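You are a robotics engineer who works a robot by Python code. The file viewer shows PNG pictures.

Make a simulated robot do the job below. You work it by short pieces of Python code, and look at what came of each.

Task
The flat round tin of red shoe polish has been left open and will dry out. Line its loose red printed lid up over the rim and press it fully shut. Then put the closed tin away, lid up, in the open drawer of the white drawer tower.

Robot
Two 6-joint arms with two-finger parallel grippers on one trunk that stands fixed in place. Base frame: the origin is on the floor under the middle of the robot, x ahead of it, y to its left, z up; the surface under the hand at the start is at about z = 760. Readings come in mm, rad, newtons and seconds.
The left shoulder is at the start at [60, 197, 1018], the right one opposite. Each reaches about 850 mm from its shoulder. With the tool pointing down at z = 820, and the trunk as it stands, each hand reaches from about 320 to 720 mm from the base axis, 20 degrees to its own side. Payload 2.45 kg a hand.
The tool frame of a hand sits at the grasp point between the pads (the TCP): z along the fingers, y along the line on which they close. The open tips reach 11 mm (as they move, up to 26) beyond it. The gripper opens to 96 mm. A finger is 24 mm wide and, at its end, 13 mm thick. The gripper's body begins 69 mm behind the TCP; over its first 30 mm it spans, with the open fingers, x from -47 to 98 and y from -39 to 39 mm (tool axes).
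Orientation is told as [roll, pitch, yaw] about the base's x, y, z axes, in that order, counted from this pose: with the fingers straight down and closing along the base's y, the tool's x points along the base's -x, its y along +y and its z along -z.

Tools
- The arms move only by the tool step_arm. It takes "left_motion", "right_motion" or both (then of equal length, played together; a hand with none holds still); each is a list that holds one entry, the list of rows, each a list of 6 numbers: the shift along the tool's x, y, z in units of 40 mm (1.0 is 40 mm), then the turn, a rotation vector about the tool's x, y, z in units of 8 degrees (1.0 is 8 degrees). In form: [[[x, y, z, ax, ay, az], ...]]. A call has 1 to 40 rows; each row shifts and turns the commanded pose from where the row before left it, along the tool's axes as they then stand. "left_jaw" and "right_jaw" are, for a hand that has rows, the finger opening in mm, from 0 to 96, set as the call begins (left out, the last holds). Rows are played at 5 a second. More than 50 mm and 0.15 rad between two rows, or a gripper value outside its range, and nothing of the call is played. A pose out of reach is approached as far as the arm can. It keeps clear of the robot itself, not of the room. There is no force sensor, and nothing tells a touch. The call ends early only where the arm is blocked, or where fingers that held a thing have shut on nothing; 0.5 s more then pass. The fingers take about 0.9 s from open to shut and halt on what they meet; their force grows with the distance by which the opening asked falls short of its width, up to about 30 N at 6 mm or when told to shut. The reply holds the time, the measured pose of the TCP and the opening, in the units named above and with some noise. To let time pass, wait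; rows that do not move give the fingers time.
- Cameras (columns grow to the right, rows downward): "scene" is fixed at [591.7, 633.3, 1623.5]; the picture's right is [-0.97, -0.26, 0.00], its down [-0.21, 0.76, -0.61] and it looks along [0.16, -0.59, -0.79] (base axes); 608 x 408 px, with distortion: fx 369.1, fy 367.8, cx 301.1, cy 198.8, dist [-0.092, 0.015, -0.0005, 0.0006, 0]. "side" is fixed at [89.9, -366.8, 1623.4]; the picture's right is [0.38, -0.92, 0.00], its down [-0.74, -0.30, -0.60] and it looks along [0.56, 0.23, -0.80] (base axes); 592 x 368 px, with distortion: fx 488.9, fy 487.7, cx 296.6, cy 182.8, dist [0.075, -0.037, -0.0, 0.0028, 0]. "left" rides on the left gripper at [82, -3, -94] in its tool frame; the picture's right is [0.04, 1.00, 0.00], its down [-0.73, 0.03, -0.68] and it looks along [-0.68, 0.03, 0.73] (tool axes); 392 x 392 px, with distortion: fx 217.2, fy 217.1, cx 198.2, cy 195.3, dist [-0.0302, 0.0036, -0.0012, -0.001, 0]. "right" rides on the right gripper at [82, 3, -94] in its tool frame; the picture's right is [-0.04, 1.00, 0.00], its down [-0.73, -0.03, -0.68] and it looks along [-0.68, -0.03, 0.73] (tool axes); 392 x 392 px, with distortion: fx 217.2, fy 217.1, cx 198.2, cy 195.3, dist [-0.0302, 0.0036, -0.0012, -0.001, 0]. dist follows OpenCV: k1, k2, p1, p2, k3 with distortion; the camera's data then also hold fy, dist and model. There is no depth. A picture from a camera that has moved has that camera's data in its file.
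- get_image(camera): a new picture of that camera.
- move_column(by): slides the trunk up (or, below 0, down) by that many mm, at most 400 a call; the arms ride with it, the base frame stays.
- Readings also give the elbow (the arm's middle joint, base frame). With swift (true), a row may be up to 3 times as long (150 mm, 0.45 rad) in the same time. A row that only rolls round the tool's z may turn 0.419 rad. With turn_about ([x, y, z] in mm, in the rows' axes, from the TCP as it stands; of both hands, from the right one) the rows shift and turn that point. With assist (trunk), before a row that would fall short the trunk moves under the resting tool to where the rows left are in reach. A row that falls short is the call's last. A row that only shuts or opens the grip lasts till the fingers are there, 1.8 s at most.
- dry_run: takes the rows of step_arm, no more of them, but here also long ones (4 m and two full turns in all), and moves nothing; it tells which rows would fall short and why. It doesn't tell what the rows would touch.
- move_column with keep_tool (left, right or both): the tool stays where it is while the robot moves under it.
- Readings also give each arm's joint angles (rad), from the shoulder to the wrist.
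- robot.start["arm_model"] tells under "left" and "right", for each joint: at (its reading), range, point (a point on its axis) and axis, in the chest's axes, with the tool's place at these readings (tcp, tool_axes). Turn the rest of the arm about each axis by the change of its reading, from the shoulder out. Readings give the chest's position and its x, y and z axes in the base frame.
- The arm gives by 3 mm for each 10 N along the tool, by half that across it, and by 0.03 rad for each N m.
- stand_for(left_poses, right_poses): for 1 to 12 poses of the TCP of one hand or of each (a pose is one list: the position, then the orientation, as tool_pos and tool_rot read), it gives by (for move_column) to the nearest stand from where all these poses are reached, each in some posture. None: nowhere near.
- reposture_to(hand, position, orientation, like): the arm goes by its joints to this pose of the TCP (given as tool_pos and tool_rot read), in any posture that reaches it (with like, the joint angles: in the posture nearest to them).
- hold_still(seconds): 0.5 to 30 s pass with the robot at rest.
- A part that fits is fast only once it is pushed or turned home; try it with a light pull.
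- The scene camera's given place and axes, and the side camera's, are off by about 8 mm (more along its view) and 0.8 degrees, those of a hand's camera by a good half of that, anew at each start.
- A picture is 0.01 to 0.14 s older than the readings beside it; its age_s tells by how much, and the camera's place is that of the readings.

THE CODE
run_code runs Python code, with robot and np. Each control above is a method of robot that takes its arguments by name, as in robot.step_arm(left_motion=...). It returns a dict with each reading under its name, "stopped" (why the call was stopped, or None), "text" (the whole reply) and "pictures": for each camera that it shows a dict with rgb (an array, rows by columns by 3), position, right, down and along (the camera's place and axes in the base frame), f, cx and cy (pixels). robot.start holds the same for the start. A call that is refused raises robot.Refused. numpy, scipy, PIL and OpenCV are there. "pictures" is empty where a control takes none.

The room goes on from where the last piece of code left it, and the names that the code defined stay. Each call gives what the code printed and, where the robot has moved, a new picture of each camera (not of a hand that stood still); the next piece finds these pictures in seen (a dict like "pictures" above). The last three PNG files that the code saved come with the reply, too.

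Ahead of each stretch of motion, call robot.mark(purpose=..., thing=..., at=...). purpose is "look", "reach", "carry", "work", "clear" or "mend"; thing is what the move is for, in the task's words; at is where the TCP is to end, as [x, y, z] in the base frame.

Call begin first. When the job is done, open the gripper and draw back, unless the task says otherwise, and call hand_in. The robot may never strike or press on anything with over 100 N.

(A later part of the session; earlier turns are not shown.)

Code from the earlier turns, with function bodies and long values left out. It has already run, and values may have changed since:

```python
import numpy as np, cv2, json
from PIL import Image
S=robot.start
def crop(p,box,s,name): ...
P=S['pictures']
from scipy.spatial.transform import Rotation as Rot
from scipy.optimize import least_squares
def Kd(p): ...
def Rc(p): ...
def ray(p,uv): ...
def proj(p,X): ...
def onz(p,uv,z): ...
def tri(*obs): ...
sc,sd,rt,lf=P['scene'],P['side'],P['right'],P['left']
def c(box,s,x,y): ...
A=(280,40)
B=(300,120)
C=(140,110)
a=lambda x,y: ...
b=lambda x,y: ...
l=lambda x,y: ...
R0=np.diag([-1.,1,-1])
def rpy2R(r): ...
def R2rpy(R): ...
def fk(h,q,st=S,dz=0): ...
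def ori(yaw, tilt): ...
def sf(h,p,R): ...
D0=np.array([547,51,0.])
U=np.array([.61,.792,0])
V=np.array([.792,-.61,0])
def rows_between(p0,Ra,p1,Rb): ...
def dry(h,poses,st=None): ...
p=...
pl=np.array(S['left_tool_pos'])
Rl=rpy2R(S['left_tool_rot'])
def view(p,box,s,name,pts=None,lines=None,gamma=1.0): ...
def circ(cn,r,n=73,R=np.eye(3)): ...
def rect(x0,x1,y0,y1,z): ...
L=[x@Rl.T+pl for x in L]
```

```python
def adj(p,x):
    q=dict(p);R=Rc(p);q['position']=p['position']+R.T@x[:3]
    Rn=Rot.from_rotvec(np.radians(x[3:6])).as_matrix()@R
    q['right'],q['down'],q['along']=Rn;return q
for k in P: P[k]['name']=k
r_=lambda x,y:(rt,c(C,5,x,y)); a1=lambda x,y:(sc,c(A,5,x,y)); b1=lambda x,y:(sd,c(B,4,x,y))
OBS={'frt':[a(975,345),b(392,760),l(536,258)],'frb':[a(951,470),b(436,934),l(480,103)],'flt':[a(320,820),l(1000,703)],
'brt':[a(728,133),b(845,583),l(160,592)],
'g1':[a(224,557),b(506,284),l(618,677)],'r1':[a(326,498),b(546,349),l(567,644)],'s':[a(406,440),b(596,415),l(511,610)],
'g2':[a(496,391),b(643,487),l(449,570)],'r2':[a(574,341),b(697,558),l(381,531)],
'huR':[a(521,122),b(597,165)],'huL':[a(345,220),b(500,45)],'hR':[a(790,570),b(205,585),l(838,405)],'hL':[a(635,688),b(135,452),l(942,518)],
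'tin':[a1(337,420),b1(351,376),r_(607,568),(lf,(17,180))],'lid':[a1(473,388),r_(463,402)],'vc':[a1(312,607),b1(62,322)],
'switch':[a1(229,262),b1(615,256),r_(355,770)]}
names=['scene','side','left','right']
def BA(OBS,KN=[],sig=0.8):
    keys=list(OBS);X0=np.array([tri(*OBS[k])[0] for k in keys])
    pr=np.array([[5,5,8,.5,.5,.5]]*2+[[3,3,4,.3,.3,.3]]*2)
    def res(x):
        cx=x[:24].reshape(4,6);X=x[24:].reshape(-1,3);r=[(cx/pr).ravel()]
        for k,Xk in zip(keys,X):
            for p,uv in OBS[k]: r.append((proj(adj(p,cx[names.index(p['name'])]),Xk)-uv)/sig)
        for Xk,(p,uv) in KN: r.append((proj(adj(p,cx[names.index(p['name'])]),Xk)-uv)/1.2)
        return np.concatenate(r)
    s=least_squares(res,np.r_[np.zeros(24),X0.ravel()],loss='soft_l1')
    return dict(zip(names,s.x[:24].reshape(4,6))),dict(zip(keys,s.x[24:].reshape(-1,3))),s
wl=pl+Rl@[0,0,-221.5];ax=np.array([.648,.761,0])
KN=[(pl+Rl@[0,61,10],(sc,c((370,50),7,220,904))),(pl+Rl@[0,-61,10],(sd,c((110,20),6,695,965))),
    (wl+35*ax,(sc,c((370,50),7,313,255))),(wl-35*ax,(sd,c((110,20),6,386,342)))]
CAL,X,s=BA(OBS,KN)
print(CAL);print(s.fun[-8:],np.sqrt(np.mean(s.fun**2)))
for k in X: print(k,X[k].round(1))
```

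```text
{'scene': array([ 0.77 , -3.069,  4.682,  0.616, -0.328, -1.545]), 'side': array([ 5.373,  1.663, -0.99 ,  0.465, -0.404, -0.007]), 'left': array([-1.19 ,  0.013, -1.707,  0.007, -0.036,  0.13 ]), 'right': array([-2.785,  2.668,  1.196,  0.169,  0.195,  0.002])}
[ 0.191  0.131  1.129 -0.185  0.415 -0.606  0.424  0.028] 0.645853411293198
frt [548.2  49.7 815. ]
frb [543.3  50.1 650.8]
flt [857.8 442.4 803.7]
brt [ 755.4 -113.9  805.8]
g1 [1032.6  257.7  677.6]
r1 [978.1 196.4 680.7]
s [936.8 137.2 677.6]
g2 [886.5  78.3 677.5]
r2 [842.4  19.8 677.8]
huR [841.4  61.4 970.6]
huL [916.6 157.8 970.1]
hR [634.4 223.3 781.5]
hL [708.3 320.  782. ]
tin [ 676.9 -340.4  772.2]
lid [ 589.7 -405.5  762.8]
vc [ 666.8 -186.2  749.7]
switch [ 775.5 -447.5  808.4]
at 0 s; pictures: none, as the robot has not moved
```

```python
from scipy.optimize import minimize
def boxpts(x0,x1,y0,y1,z0,z1,n=3):
    return np.array([[x,y,z] for x in np.linspace(x0,x1,n) for y in np.linspace(y0,y1,n) for z in np.linspace(z0,z1,n)])
camb=boxpts(-13,13,-13,13,-26,0)@Rot.from_euler('y',-43,degrees=True).as_matrix().T+[82,3,-94]
print(camb.min(0),camb.max(0))
HP=np.vstack([boxpts(-12,12,-55,55,-20,20),boxpts(-20,20,-72,72,-60,-20),boxpts(-30,30,-39,39,-125,-69),boxpts(-47,-30,-20,20,-130,-80),camb,boxpts(30,50,-10,10,-140,-120)]+[circ((0,0,z),37,13) for z in range(-240,-120,15)])
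def dclear(W,top=812):
    u=(W-D0)@U;v=(W-D0)@V;dz=np.maximum(W[:,2]-top,0)
    side=np.where(dz>0,np.hypot(np.maximum(u-6,0),dz),u-6);front=np.where(dz>0,np.hypot(np.maximum(v-6,0),dz),v-6)
    bow=45*(1-((u-250)/250)**2).clip(0)+35*((u>160)&(u<340)&(abs(W[:,2]-970)<30))
    back=np.where(W[:,2]>top-10,262-bow-v,np.where(W[:,2]<715,220-v,999))
    return np.minimum(np.minimum(side,front),back)
SH=np.array([60,-197.5,1018.6])
def evalp(x,t,flip,dmax,zt=688):
    u,v,yaw,dz=x;R=ori(yaw,t)
    if flip:R=R@np.diag([-1,-1,1])
    p=D0+u*U+v*V+[0,0,zt];w=p-221.5*R[:,2];sh=SH+[0,0,dz];d=np.linalg.norm(w-sh)
    e=(w+sh)/2+[0,0,45]
    fa=np.array([w+(e-w)*k for k in np.linspace(0,1,15)]);fr=np.linspace(42,55,15)
    return min(dclear(HP@R.T+p).min(),(dclear(fa)-fr).min()),d
from scipy.optimize import differential_evolution as de
for dmax in (600,612):
 for flip in (0,1):
  for t in (15,20,25,30,35,40,45):
    def f(x):
        cl,d=evalp(x,t,flip,dmax);return -cl+5*max(0,d-dmax)
    r=de(f,[(50,250),(50,200),(-30,80),(-200,0)],seed=1,maxiter=40,popsize=10,polish=False)
    print(dmax,flip,t,r.x.round(0),np.round(evalp(r.x,t,flip,dmax),1))
```

```text
[  72.492  -10.    -121.881] [109.24   16.    -85.134]
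600 0 15 [  62.  103.   -5. -124.] [-23.2 599.9]
600 0 20 [  73.  117.   -5. -121.] [-14.8 600. ]
600 0 25 [  84.  130.   -6. -127.] [ -6.3 600. ]
600 0 30 [  95.  141.   -6. -148.] [  2.2 600. ]
600 0 35 [ 106.  151.   -5. -152.] [ 11. 600.]
600 0 40 [ 114.  154.   -7. -106.] [ 10.3 600. ]
600 0 45 [ 96. 176. -16. -97.] [ -1.8 599.9]
600 1 15 [  80.   84.   12. -118.] [  0.5 600. ]
600 1 20 [  93.   94.    9. -124.] [  9.1 600. ]
600 1 25 [ 108.  105.   10. -133.] [ 16.2 600. ]
600 1 30 [ 120.  117.    9. -140.] [ 21.3 599.9]
600 1 35 [ 138.  121.   14. -129.] [ 19.8 600. ]
600 1 40 [123. 146.  -1. -82.] [ 10.3 600. ]
600 1 45 [ 96. 176. -16. -97.] [ -1.8 599.9]
612 0 15 [  71.  112.   -5. -119.] [-14.3 612. ]
612 0 20 [  82.  126.   -5. -108.] [ -6.1 612. ]
612 0 25 [  93.  138.   -6. -130.] [  2.6 612. ]
612 0 30 [ 104.  150.   -6. -144.] [ 11.1 612. ]
612 0 35 [ 131.  147.    4. -155.] [ 18.6 611.8]
612 0 40 [132. 152.  -1. -76.] [ 13.5 612. ]
612 0 45 [157. 149.   7. -83.] [  1.7 612. ]
612 1 15 [  89.   93.   12. -121.] [  9.3 611.9]
612 1 20 [ 102.  103.    9. -120.] [ 18. 612.]
612 1 25 [ 116.  114.   10. -141.] [ 25.  611.9]
612 1 30 [ 130.  124.   10. -131.] [ 29.2 612. ]
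612 1 35 [124. 144.  -1. -89.] [ 23.9 611.7]
612 1 40 [142. 146.   3. -85.] [ 13.6 611.9]
612 1 45 [157. 149.   7. -83.] [  1.7 612. ]
at 0 s; pictures: none, as the robot has not moved
```

```python
FL=np.diag([-1.,-1,1])
def ik(h,p,R,q0,dz=0,st=S):
    idx=[0,1,3,4,5,6]
    def res(x):
        q=np.zeros(7);q[idx]=x;a_,b_,_,_=fk(h,q,st,dz)
        return np.r_[a_-p,300*Rot.from_matrix(R.T@b_).as_rotvec()]
    s=least_squares(res,np.array(q0,float)[idx]);q=np.zeros(7);q[idx]=s.x
    return q,np.linalg.norm(s.fun)
q0=np.array(S['right_joint angles']);q0[6]=2.7
for nm,p,dz,yaws in [('lid',(590,-405,780),0,(-50,-35,-20,-5,10)),('tin',(677,-340,795),0,(-45,-30,-13,0,10,20)),('mid',(620,-130,880),0,(-30,-15,0,10,25)),('over',D0+125*U+118*V+[0,0,870],0,(0,10,20,30)),('in',D0+125*U+118*V+[0,0,688],-125,(0,10,20,30))]:
    for y in yaws:
        q,e=ik('right',np.array(p,float),ori(y,28)@FL,q0,dz);print(nm,y,q,round(e,1),fk('right',q,S,dz)[2][3].round(0))
for p,y in [((400,330,1000),10),((380,380,1000),20),((420,300,1000),0)]:
    q,e=ik('left',np.array(p,float),ori(y,0),S['left_joint angles']);print(p,q,e,fk('left',q)[2][3])
```

```text
lid -50 [ 0.284  0.833  0.     1.61  -1.393  0.569  4.86 ] 0.0 [ 321. -337. 1180.]
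lid -35 [ 0.333  0.793  0.     1.668 -1.471  0.413  4.67 ] 0.0 [ 309. -350. 1186.]
lid -20 [ 0.388  0.767  0.     1.686 -1.397  0.26   4.325] 0.0 [ 299. -363. 1188.]
lid -5 [ 0.441  0.759  0.     1.661 -0.772  0.157  3.431] 0.0 [ 292. -375. 1186.]
lid 10 [0.488 0.77  0.    1.595 0.072 0.237 2.328] 0.0 [ 289. -385. 1180.]
tin -45 [ 0.136  1.013  0.     1.229 -1.076  0.695  4.52 ] 0.0 [ 360. -287. 1143.]
tin -30 [ 0.178  0.961  0.     1.314 -1.054  0.535  4.257] 0.0 [ 350. -302. 1153.]
tin -13 [ 0.232  0.928  0.     1.347 -0.84   0.394  3.761] 0.0 [ 342. -319. 1158.]
tin 0 [ 0.273  0.922  0.     1.328 -0.488  0.359  3.193] 0.0 [ 338. -330. 1156.]
tin 10 [ 0.303  0.929  0.     1.286 -0.203  0.398  2.745] 0.0 [ 337. -337. 1150.]
tin 20 [ 0.329  0.949  0.     1.221 -0.003  0.487  2.385] 0.0 [ 337. -343. 1142.]
mid -30 [-0.273  0.827  0.     1.58  -1.095  0.762  4.701] 0.0 [ 321. -198. 1232.]
mid -15 [-0.231  0.774  0.     1.659 -1.114  0.604  4.467] 0.0 [ 313. -215. 1241.]
mid 0 [-0.18   0.736  0.     1.699 -1.031  0.461  4.123] 0.0 [ 307. -232. 1245.]
mid 10 [-0.143  0.721  0.     1.702 -0.871  0.389  3.787] 0.0 [ 305. -243. 1245.]
mid 25 [-0.089  0.716  0.     1.673 -0.458  0.355  3.115] 0.0 [ 306. -256. 1242.]
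over 0 [-0.461  1.43   0.     0.481 -0.611  0.993  3.795] 0.0 [ 361.  -61. 1081.]
over 10 [-0.435  1.361  0.     0.612 -0.544  0.885  3.606] 0.0 [ 364.  -77. 1100.]
over 20 [-0.408  1.331  0.     0.657 -0.44   0.832  3.365] 0.0 [ 366.  -89. 1106.]
over 30 [-0.379  1.327  0.     0.644 -0.313  0.83   3.096] 0.0 [ 370.  -97. 1104.]
in 0 [-0.433  1.498  0.     0.524  2.487 -0.888  0.708] 0.0 [366. -61. 931.]
in 10 [-0.406  1.436  0.     0.642  2.554 -0.782  0.511] 0.0 [369. -76. 948.]
in 20 [-0.378  1.408  0.     0.683 -0.475  0.728  3.395] 0.0 [373. -88. 954.]
in 30 [-0.349  1.404  0.     0.671 -0.333  0.724  3.105] 0.0 [376. -97. 952.]
(400, 330, 1000) [ 0.161  0.111  0.     1.911 -0.391  1.093  0.19 ] 2.8997347135151646e-13 [ 131.456  320.596 1323.466]
(380, 380, 1000) [ 0.309  0.072  0.     1.898 -0.377  1.092  0.201] 1.696813503586725e-13 [ 116.551  327.536 1323.695]
(420, 300, 1000) [ 0.075  0.168  0.     1.876 -0.393  1.104  0.104] 1.8871497837576596e-13 [ 150.668  314.515 1320.757]
at 0 s; pictures: none, as the robot has not moved
```

```python
ST=dict(S)
CMD={h:(np.array(S[h+'_tool_pos']),rpy2R(S[h+'_tool_rot'])) for h in('left','right')}
def mkrows(h,poses):
    p,R=CMD[h];rows=[]
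    for p1,R1 in poses: rows.append(rows_between(p,R,p1,R1));p=np.array(p1,float);R=R1
    return rows
def ease(n,ramp=3):
    v=np.minimum(np.minimum(np.arange(1,n+1),np.arange(n,0,-1)),ramp+1).astype(float);return np.cumsum(v)/v.sum()
def line(h,p1,R1,n,ramp=3,start=None):
    p,R=start or CMD[h];rv=Rot.from_matrix(R.T@R1).as_rotvec()
    return [(p+(np.array(p1)-p)*s,R@Rot.from_rotvec(rv*s).as_matrix()) for s in ease(n,ramp)]
LOG=[]
def go(right=None,left=None,test=False,**kw):
    global ST
    d={h:ps for h,ps in(('left',left),('right',right)) if ps}
    args={h+'_motion':[mkrows(h,ps)] for h,ps in d.items()}
    if test:
        for k,v in args.items(): v=np.array(v[0]);print(k,len(v),'max mm',40*np.linalg.norm(v[:,:3],axis=1).max(),'max rad',np.radians(8)*np.linalg.norm(v[:,3:],axis=1).max())
        print(robot.dry_run(**args)['text']);return
    r=robot.step_arm(**args,**kw);ST=r;LOG.append(r)
    for h,ps in d.items():
        CMD[h]=(np.array(ps[-1][0],float),ps[-1][1])
        print(h,'pos',r[h+'_tool_pos'],'err',np.array(r[h+'_tool_pos'])-CMD[h][0],'rot err',Rot.from_matrix(rpy2R(r[h+'_tool_rot'])@CMD[h][1].T).as_rotvec(),'open',r[h+'_opening'],'q',r[h+'_joint angles'])
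    print('t',r['time'],'stopped',r['stopped'],'chest',r.get('chest position'),list(r['pictures']));return r
YAW=-25;T=28
p0=CMD['right'][0];p1=np.array([578,-401,875.])
def Rpath(s):
    axl=Rot.from_euler('z',YAW,degrees=True).apply([0,-1,0])
    return (Rot.from_rotvec(axl*np.radians(T*s))*Rot.from_euler('z',(180+YAW)*s,degrees=True)).as_matrix()@R0
print(np.abs(Rpath(1)-ori(YAW,T)@FL).max())
N=23
rp=[(p0+(p1-p0)*[s,s,s**1.5],Rpath(s)) for s in ease(N)]
lp=line('left',(410,290,1000),ori(-25,0),N)
q=np.array(S['right_joint angles'])
for p,R in rp[::2]:
    q,e=ik('right',p,R,q);print(q,round(e,1))
go(rp,lp,test=True)
```

```text
1.1102230246251565e-16
[ 0.498  0.207  0.     1.715 -0.351  1.067 -0.385] 0.0
[ 0.479  0.216  0.     1.717 -0.359  1.032 -0.529] 0.0
[ 0.452  0.235  0.     1.724 -0.378  0.969 -0.756] 0.0
[ 0.427  0.257  0.     1.733 -0.403  0.901 -0.979] 0.0
[ 0.404  0.284  0.     1.742 -0.436  0.829 -1.197] 0.0
[ 0.383  0.316  0.     1.749 -0.48   0.755 -1.406] 0.0
[ 0.364  0.351  0.     1.756 -0.535  0.681 -1.605] 0.0
[ 0.347  0.392  0.     1.759 -0.608  0.608 -1.789] 0.0
[ 0.332  0.436  0.     1.759 -0.703  0.538 -1.952] 0.0
[ 0.318  0.486  0.     1.754 -0.825  0.474 -2.089] 0.0
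[ 0.307  0.533  0.     1.745 -0.962  0.426 -2.181] 0.0
[ 0.303  0.554  0.     1.74  -1.029  0.409 -2.212] 0.0
left_motion 23 max mm 16.248657636863456 max rad 0.02181670341746073
right_motion 23 max mm 11.85622812774694 max rad 0.13744898444639875
every row is in reach
at 0 s; pictures: scene, side
```

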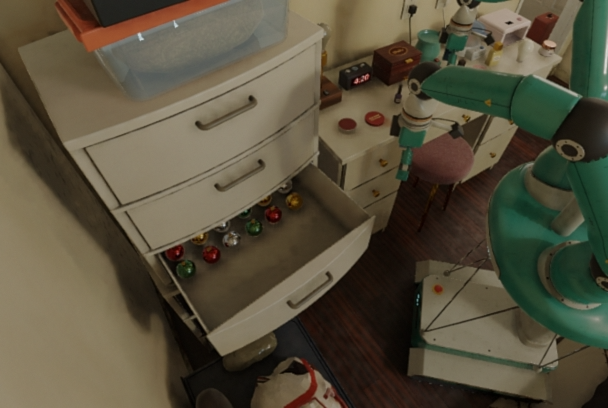

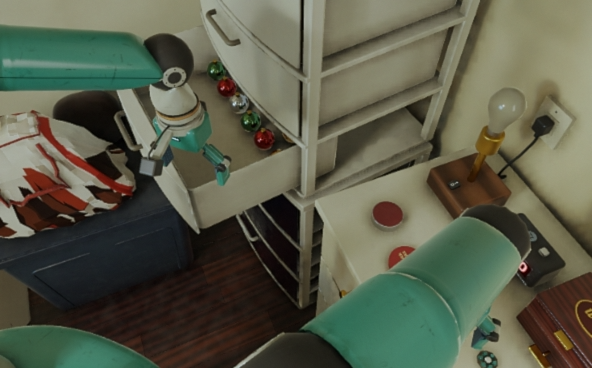

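```python
def snap(cam,n=4):
    rs=[robot.get_image(camera=cam) for _ in range(n)];ps=[r['pictures'][cam] for r in rs]
    p=dict(ps[-1]);p['name']=cam
    p['f32']=np.mean([x['rgb'] for x in ps],0);p['rgb']=p['f32'].round().astype(np.uint8)
    for k in('position','right','down','along'): p[k]=np.mean([x[k] for x in ps],0)
    p['spread']=np.std([x['position'] for x in ps],0)
    return p
R_0=snap('right');print(R_0['position'],R_0['spread'])
robot.mark(purpose='reach',thing='red printed lid',at=[578,-401,875])
r=go(rp,lp,right_jaw=88)
R_1=snap('right');L_1=snap('left');SC1=snap('scene');SD1=snap('side')
view(R_1,(0,0,392,392),2.5,'a.png',gamma=.8);view(L_1,(0,0,392,392),2.5,'b.png',gamma=.8)
```

```text
[ 314.1 -454.3 1067.7] [0. 0. 0.]
left pos [408.1, 290.2, 999.3] err [-1.9  0.2 -0.7] rot err [ 0.004 -0.001  0.003] open 96.0 q [0.047, 0.087, 0.0, 1.972, -0.4, 1.086, -0.295]
right pos [575.4, -398.9, 875.0] err [-2.6  2.1  0. ] rot err [-0.003 -0.001  0.002] open 88.0 q [0.302, 0.503, 0.0, 1.808, -1.086, 0.391, -2.154]
t 5.9 stopped None chest [12.4, -0.6, 1017.8] []
at 6 s; pictures: scene, right, left, side, a.png, b.png
```

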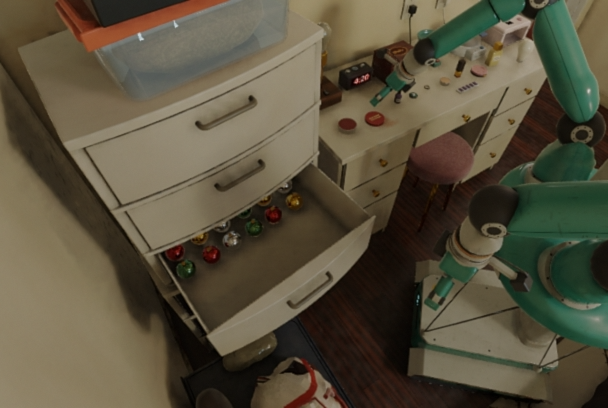

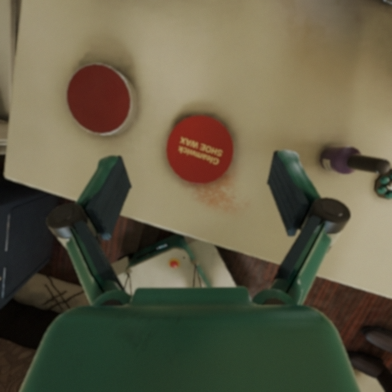

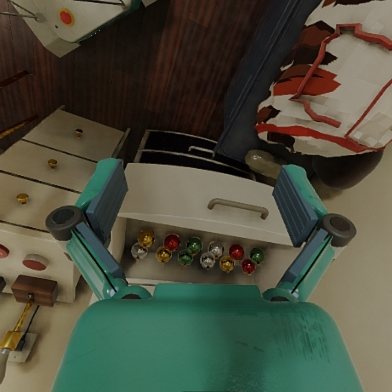

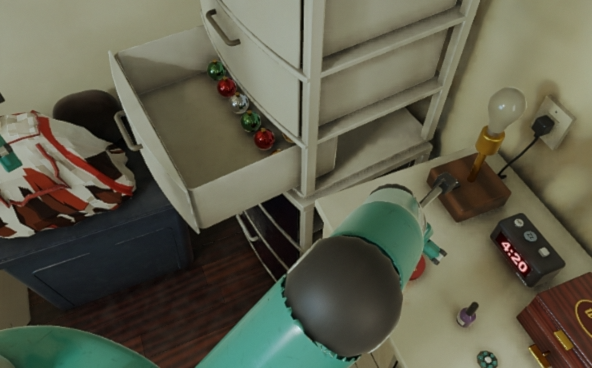

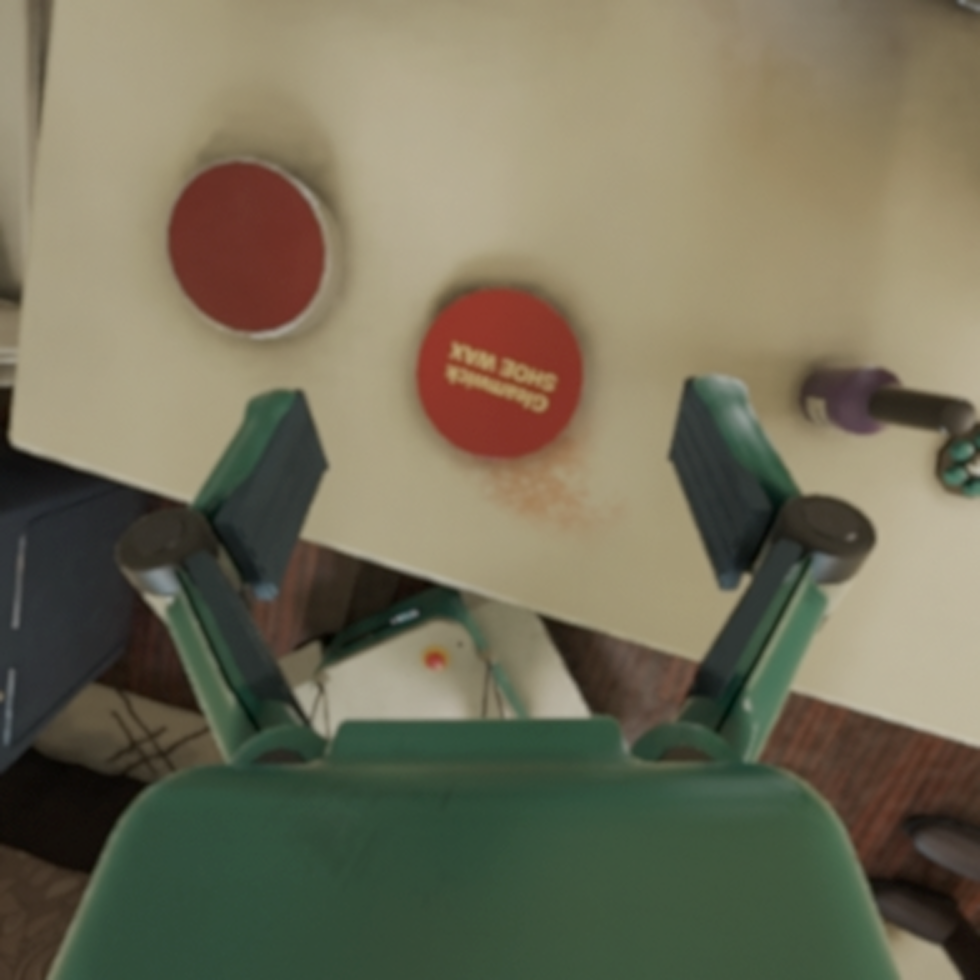

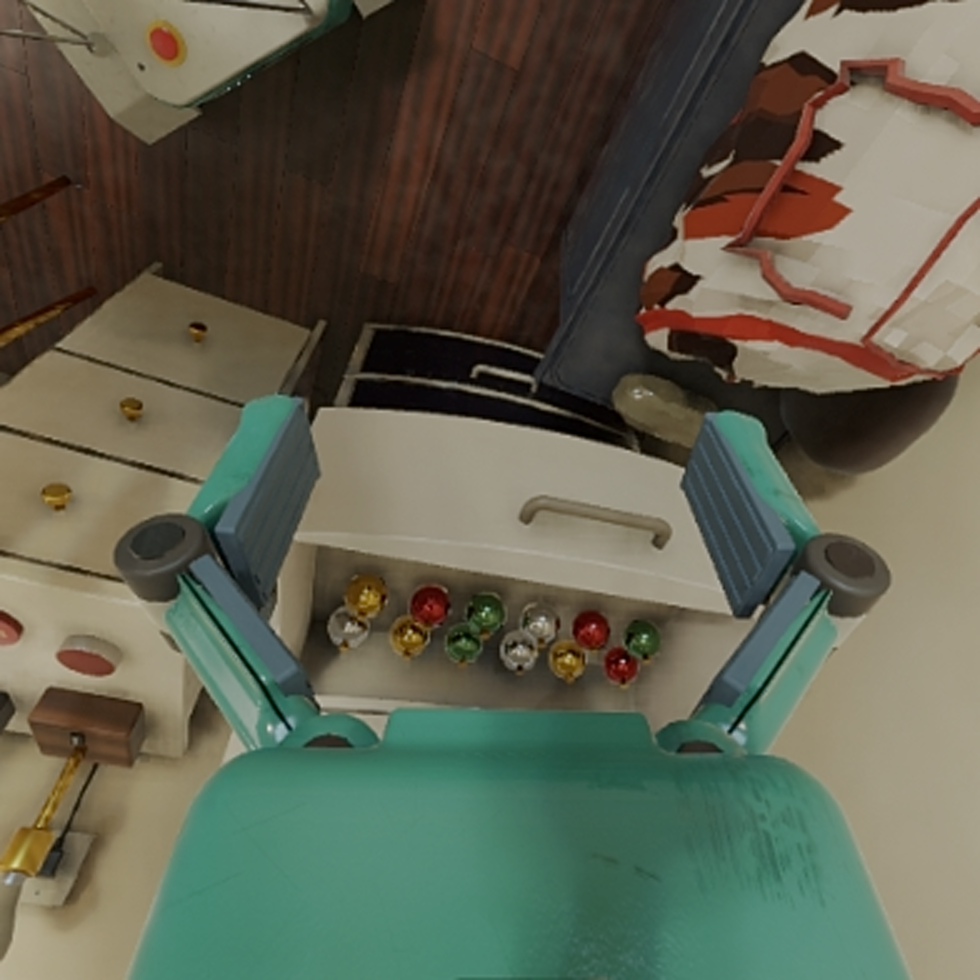

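```python
from scipy.ndimage import map_coordinates
def redness(p):
    f=p.get('f32',p['rgb']).astype(float);return f[...,0]-f[...,1]
def edges(p,cn,r,angs=np.arange(0,360,5),w=4,img=None,R=np.eye(3)):
    img=redness(p) if img is None else img;out=[]
    for t in np.radians(angs):
        d=R@np.array([np.cos(t),np.sin(t),0]);tg=R@np.array([-np.sin(t),np.cos(t),0])
        u=proj(p,cn+r*d);tt=proj(p,cn+r*d+tg)-u;n=np.array([tt[1],-tt[0]]);n/=np.linalg.norm(n)
        if n@(proj(p,cn+(r+1)*d)-u)<0:n=-n
        s=np.arange(-w,w+.01,.1);pts=u+s[:,None]*n
        v=map_coordinates(img,[pts[:,1],pts[:,0]],order=3);g=-np.gradient(v);i=g.argmax()
        m=(abs(s-s[i])<1.8)&(g>.3*g[i]);out.append(u+n*(s[m]@g[m]/g[m].sum()))
    return np.array(out)
def fitc(W):
    A_=np.c_[2*W[:,:2],np.ones(len(W))];x=np.linalg.lstsq(A_,(W[:,:2]**2).sum(1),rcond=None)[0]
    s=least_squares(lambda y:np.linalg.norm(W[:,:2]-y[:2],axis=1)-y[2],[x[0],x[1],np.sqrt(x[2]+x[0]**2+x[1]**2)],loss='soft_l1',f_scale=.3)
    return s.x,np.std(s.fun)
def findc(p,uv,z,r,**kw):
    cn=onz(p,uv,z)
    for _ in range(3):
        E=edges(p,cn,r,**kw);x,sdv=fitc(onz(p,E,z));cn=np.r_[x[:2],z];r=x[2]
    print(cn,round(r,2),round(sdv,2));return E,cn,r
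El0,_,_=findc(R_0,(232,189),763,34);El1,_,_=findc(R_1,(199.5,149),763,35)
Et0,_,_=findc(R_0,(261,223),773,31);Et1,_,_=findc(R_1,(98.5,98),773,31)
print(tri((R_0,proj(R_0,findc(R_0,(261,223),773,31)[1])),(R_1,proj(R_1,findc(R_1,(98.5,98),773,31)[1]))))
view(R_1,(55,50,245,245),5,'a.png',gamma=.7);view(R_1,(250,135,350,245),8,'b.png',gamma=.6);view(R_0,(200,145,330,245),8,'c.png',gamma=.7)
```

```text
[ 583.785 -400.856  763.   ] 35.26 0.8
[ 591.138 -406.623  763.   ] 35.39 0.15
[ 672.321 -335.903  773.   ] 29.12 0.39
[ 679.741 -341.088  773.   ] 30.69 0.14
[ 672.321 -335.903  773.   ] 29.12 0.39
[ 679.741 -341.088  773.   ] 30.69 0.14
(array([ 683.1, -335. ,  763.5]), [array([-1.3, -0.2]), array([-2.4,  1.4])])
at 6 s; pictures: a.png, b.png, c.png
```

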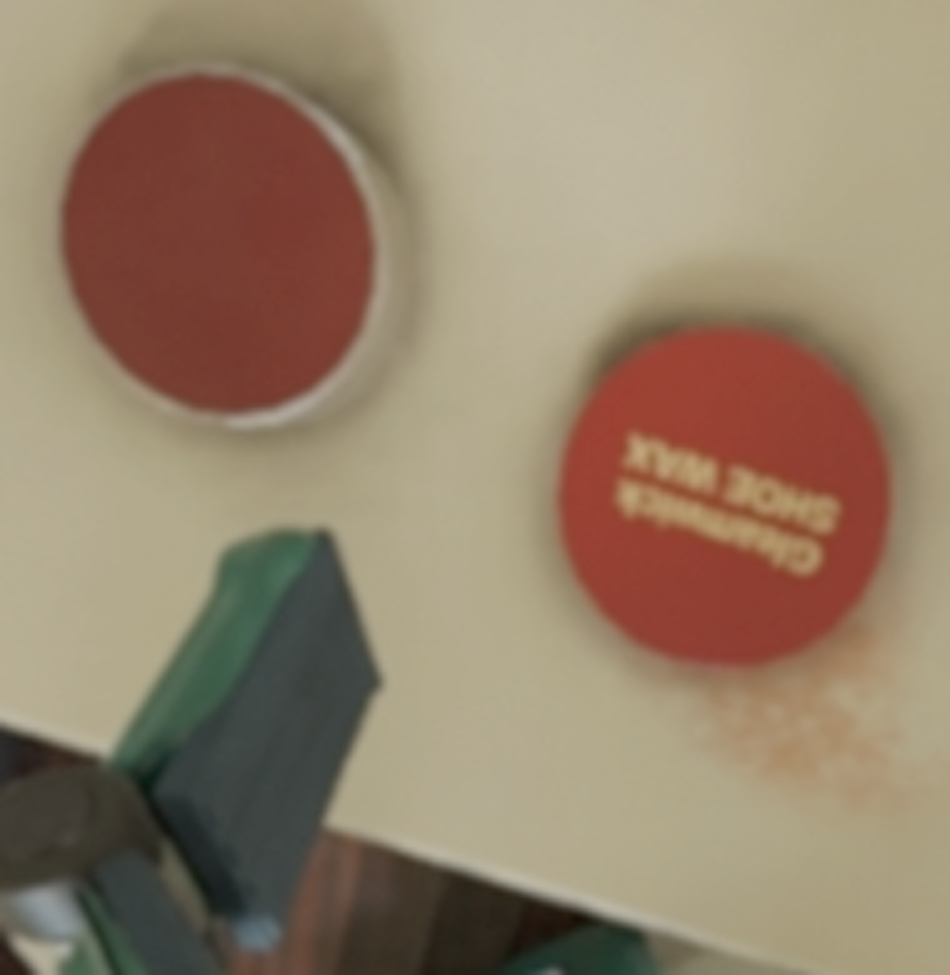

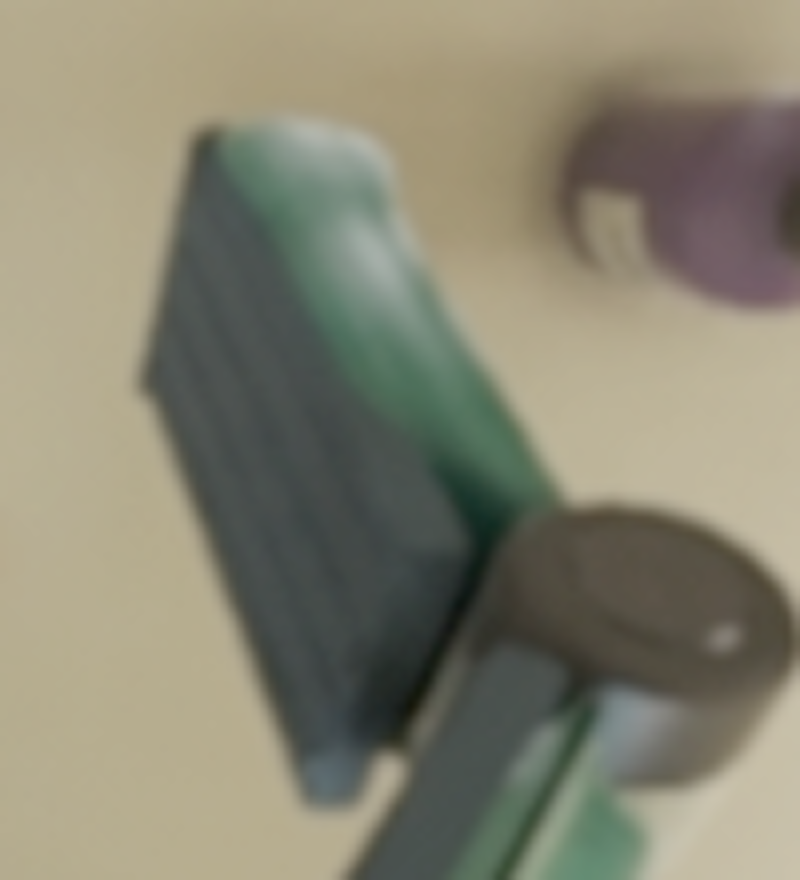

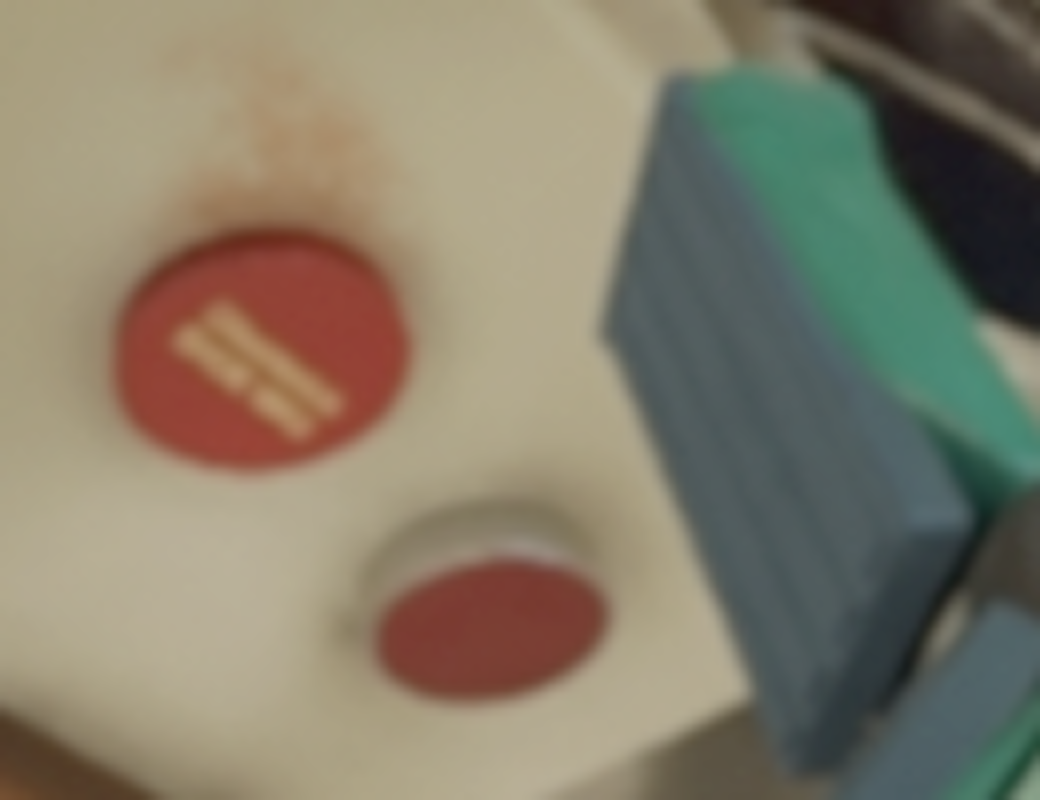

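```python
view(R_0,(40,100,200,260),6,'a.png',gamma=.7);view(L_1,(0,150,300,300),4,'b.png',gamma=.7);view(SD1,(90,10,350,250),4,'c.png',gamma=.8)
```

```text
at 6 s; pictures: a.png, b.png, c.png
```

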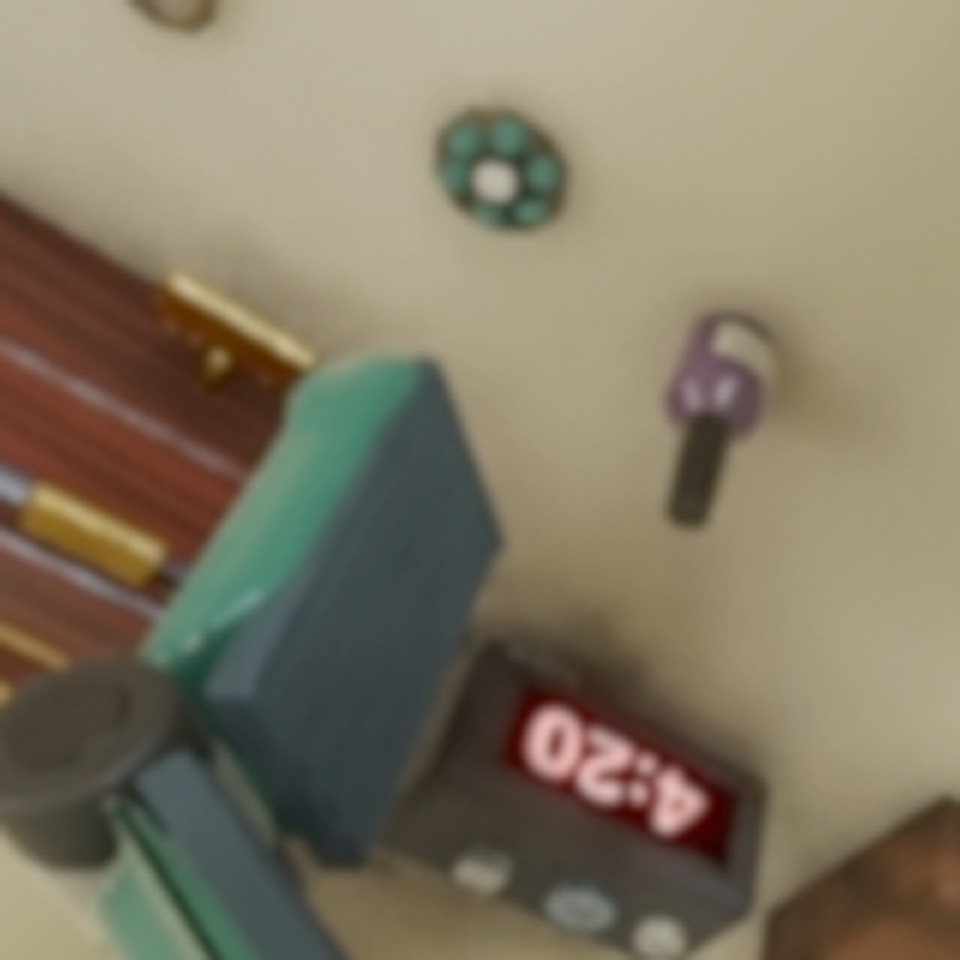

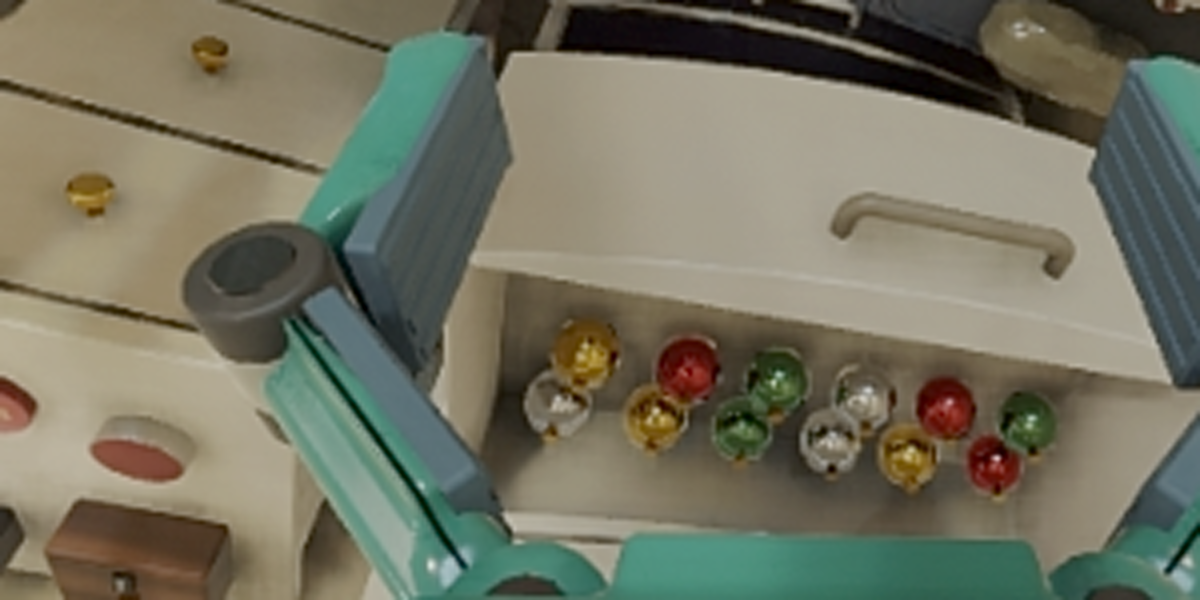

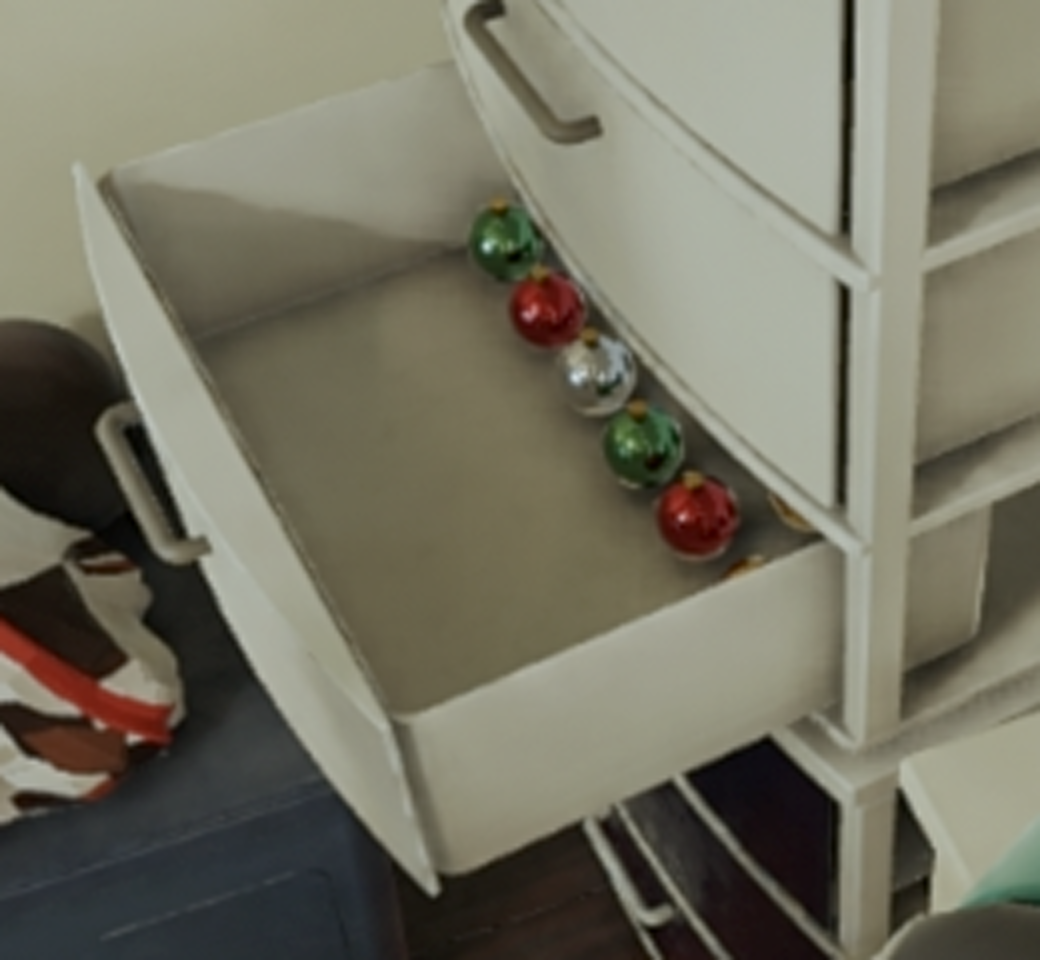

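```python
def mount(p,st,h):
    Rt=rpy2R(st[h+'_tool_rot']);return Rt.T@(p['position']-st[h+'_tool_pos']),Rc(p)@Rt
m0=mount(R_0,S,'right');m1=mount(R_1,ST,'right');print(m0,m1)
TC=dict(R_0);TC['position']=(m0[0]+m1[0])/2;TC['right'],TC['down'],TC['along']=Rot.from_matrix((m0[1]+m1[1])/2).as_matrix()
def toolpose(p):
    Rt=Rc(p).T@Rc(TC);return p['position']-Rt@TC['position'],Rt
# (sx, sy, opening, rear?, uv)
PAD=[(1,1,96,0,c((200,145),8,667,76)),(-1,1,96,0,c((200,145),8,600,333)),(1,1,96,1,c((200,145),8,922,532)),(-1,1,96,1,c((200,145),8,785,775)),
(1,-1,96,0,c((40,100),6,437,360)),(-1,-1,96,0,c((40,100),6,505,545)),(1,-1,96,1,c((40,100),6,250,697)),(-1,-1,96,1,c((40,100),6,364,868)),
(1,-1,88,0,c((55,50),5,329,529)),(-1,-1,88,0,c((55,50),5,383,683)),(-1,-1,88,1,c((55,50),5,276,948)),
(1,1,88,0,c((250,135),8,195,128)),(-1,1,88,0,c((250,135),8,138,386)),(-1,1,88,1,c((250,135),8,305,806))]
def padres(cx,g):
    hw,ln,z96,z88=g;T_=adj(TC,cx)
    return np.concatenate([proj(T_,np.array([sx*hw,sy*o/2,(z96 if o==96 else z88)-ln*rr]))-uv for sx,sy,o,rr,uv in PAD])
prh=np.array([3,3,4,.3,.3,.3])
s=least_squares(lambda x:np.r_[x[:6]/prh,padres(x[:6],x[6:])/.4,(x[8]-11)/.4],np.r_[np.zeros(6),12,40,11,14]);print(s.x,s.fun[6:].std())
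rv=lambda x,y:c((0,0),2.5,x,y)
PT={'pearl':[(R_0,c((40,100),6,495,181)),(R_1,rv(981,470))],'nail':[(R_0,c((40,100),6,689,511)),(R_1,rv(957,415))]}
sel0=np.cos(np.radians(np.arange(0,360,5))-.2)>0.1
def circres(p,cx,E,cn,r):
    q=adj(p,cx);W=onz(q,E,cn[2]);d=W-cn;d/=np.linalg.norm(d,axis=1)[:,None]
    u=proj(q,cn+r*d);tt=proj(q,cn+r*d+np.cross([0,0,1],d))-u;n=np.c_[tt[:,1],-tt[:,0]];n/=np.linalg.norm(n,axis=1)[:,None]
    n*=np.sign(((proj(q,cn+(r+1)*d)-u)*n).sum(1))[:,None]
    return ((E-u)*n).sum(1)
def res(x):
    cx=x[:6];g=x[6:10];ld=x[10:14];tn=x[14:18];pts=x[18:24].reshape(2,3);e0=x[24:30];bias=x[30]
    r=[cx/prh,padres(cx,g)/.4,[(g[2]-11)/.4],e0/[.5,.5,.5,.1,.1,.1],[bias/.2]]
    r+=[(circres(R_0,cx+e0,El0[sel0],ld[:3],ld[3])-bias)/.6,(circres(R_1,cx,El1,ld[:3],ld[3])-bias)/.6,(circres(R_0,cx+e0,Et0,tn[:3],tn[3])-bias)/.6,(circres(R_1,cx,Et1,tn[:3],tn[3])-bias)/.6]
    for Xk,o in zip(pts,PT.values()):
        for p,uv in o:r.append((proj(adj(p,cx+(e0 if p is R_0 else 0)),Xk)-uv)/1.)
    return np.concatenate(r)
x0=np.r_[s.x,591,-406,763,35,680,-341,773,31,tri(*PT['pearl'])[0],tri(*PT['nail'])[0],np.zeros(7)]
s2=least_squares(res,x0);sg=np.sqrt(np.diag(np.linalg.inv(s2.jac.T@s2.jac)))
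for n_,sl in dict(cam=slice(0,6),g=slice(6,10),lid=slice(10,14),tin=slice(14,18),pts=slice(18,24),e0=slice(24,31)).items():print(n_,s2.x[sl],sg[sl])
print(s2.fun[-8:],s2.fun[6:34].std())
```

```text
(array([ 82.483,   4.082, -93.235]), array([[-0.04 ,  0.999, -0.   ],
       [-0.733, -0.03 , -0.68 ],
       [-0.679, -0.027,  0.734]])) (array([ 83.639,   3.938, -93.843]), array([[-0.04 ,  0.999,  0.001],
       [-0.734, -0.029, -0.679],
       [-0.678, -0.028,  0.734]]))
[-0.205  4.307  4.999 -0.538  0.013  0.272 11.222 42.462 11.015 15.   ] 1.962359522414335
cam [ 0.172  3.342  5.069 -0.064  0.179  0.244] [0.259 0.416 0.344 0.13  0.107 0.064]
g [11.263 42.21  10.911 14.815] [0.076 0.18  0.395 0.425]
lid [ 587.98  -404.164  765.724   34.894] [0.294 0.219 1.461 0.31 ]
tin [ 674.088 -340.017  774.98    30.407] [0.892 0.618 1.877 0.364]
pts [ 460.726 -573.46   765.375  517.905 -526.969  827.122] [1.063 1.36  1.932 0.874 1.098 1.563]
e0 [-0.382  0.208 -0.048  0.103  0.114 -0.037 -0.524] [0.47  0.483 0.493 0.093 0.085 0.096 0.127]
[ 1.006 -0.606  0.579 -0.405  0.088 -0.055  0.037 -0.026] 2.095646024176429
at 6 s; pictures: none, as the robot has not moved
```

```python
TC['position']=np.array([82,3,-94.])
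for p in (R_0,R_1): a_,b_=toolpose(p);print(a_,R2rpy(b_))
print(CMD['right'][0],R2rpy(CMD['right'][1]))
r=robot.get_image(camera='right');print(r['text'])
for sx,sy,o,rr,uv in PAD:
    d=ray(TC,uv);t=(sy*o/2-TC['position'][1])/d[1];print(sx,sy,o,rr,(TC['position']+t*d).round(1))
print(padres(s.x[:6],s.x[6:]).reshape(-1,2).round(1))
```

```text
[ 395.958 -457.127  973.58 ] [0.001 0.002 0.001]
[ 576.465 -400.339  875.633] [0.001 0.491 2.708]
[ 578. -401.  875.] [0.    0.489 2.705]
taken
1 1 96 0 [14.7 48.  11. ]
-1 1 96 0 [-9.2 48.  11.1]
1 1 96 1 [ 15.8  48.  -33.9]
-1 1 96 1 [ -7.8  48.  -32.2]
1 -1 96 0 [ 16.1 -48.    9. ]
-1 -1 96 0 [ -7.3 -48.    9.2]
1 -1 96 1 [ 17.3 -48.  -34.4]
-1 -1 96 1 [ -4.5 -48.  -33.4]
1 -1 88 0 [ 16.8 -44.   11.9]
-1 -1 88 0 [ -7.  -44.   12.9]
-1 -1 88 1 [ -4.2 -44.  -30.7]
1 1 88 0 [14.6 44.  15.1]
-1 1 88 0 [-9.4 44.  15. ]
-1 1 88 1 [ -7.2  44.  -28.7]
[[ 2.6 -1.7]
 [ 2.6 -2.3]
 [ 1.1 -3.9]
 [ 2.8 -1.2]
 [ 0.9 -2.1]
 [ 0.2 -2.6]
 [ 2.5 -3.2]
 [ 1.6 -0.2]
 [ 1.8 -1.9]
 [ 0.4 -2.5]
 [ 2.4 -1.9]
 [ 2.4 -1.7]
 [ 2.4 -2.7]
 [ 1.9 -1.6]]
at 6 s; pictures: none, as the robot has not moved
```

```python
def padres(cx,g):
    hw,ln,z96,z88=g;T_=adj(TC,cx)
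    return np.concatenate([(proj(T_,np.array([sx*hw,sy*o/2,(z96 if o==96 else z88)-ln*rr]))-uv)*(0.3 if rr else 1) for sx,sy,o,rr,uv in PAD])
s=least_squares(lambda x:np.r_[x[:6]/prh,padres(x[:6],x[6:])/.4,(x[8]-11)/.4],np.r_[np.zeros(6),12,40,11,14]);print(s.x,s.fun[6:].std())
s2=least_squares(res,x0);sg=np.sqrt(np.diag(np.linalg.inv(s2.jac.T@s2.jac)))
for n_,sl in dict(cam=slice(0,6),g=slice(6,10),lid=slice(10,14),tin=slice(14,18),pts=slice(18,24),e0=slice(24,31)).items():print(n_,s2.x[sl],sg[sl])
print(s2.fun[-8:],s2.fun[6:34].std())
cxr=s2.x[:6];LID=s2.x[10:14];TIN=s2.x[14:18]
q0_=adj(R_0,cxr+s2.x[24:30])
view(q0_,(205,162,285,240),12,'a.png',lines=[circ(LID[:3],LID[3]),circ(LID[:3]-[0,0,8],LID[3])[18:55],circ(TIN[:3],TIN[3]),circ(TIN[:3]-[0,0,18],32.5)[18:58]],gamma=.7)
view(adj(R_1,cxr),(55,50,155,150),9,'b.png',lines=[circ(TIN[:3],TIN[3]),circ(TIN[:3]-[0,0,18],32.5)],gamma=.7)
```

```text
[ 0.908  2.332  3.657 -0.165  0.072  0.156 11.671 42.543 11.001 14.868] 0.8781463686443421
cam [1.993 1.073 3.521 0.43  0.513 0.167] [0.32  0.47  0.379 0.155 0.119 0.09 ]
g [11.729 42.308 10.892 14.686] [0.103 0.336 0.396 0.462]
lid [ 588.252 -404.965  766.965   34.773] [0.302 0.23  1.502 0.314]
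tin [ 674.29  -341.368  776.873   30.228] [0.907 0.65  1.924 0.371]
pts [ 460.383 -574.12   765.352  518.109 -528.115  827.319] [1.09  1.36  1.948 0.899 1.094 1.575]
e0 [-0.481  0.152 -0.003  0.071  0.15  -0.043 -0.43 ] [0.476 0.486 0.494 0.094 0.089 0.097 0.129]
[ 0.991 -0.582  0.572 -0.379 -0.245  0.147 -0.103  0.069] 0.9801075988141699
at 6 s; pictures: a.png, b.png
```

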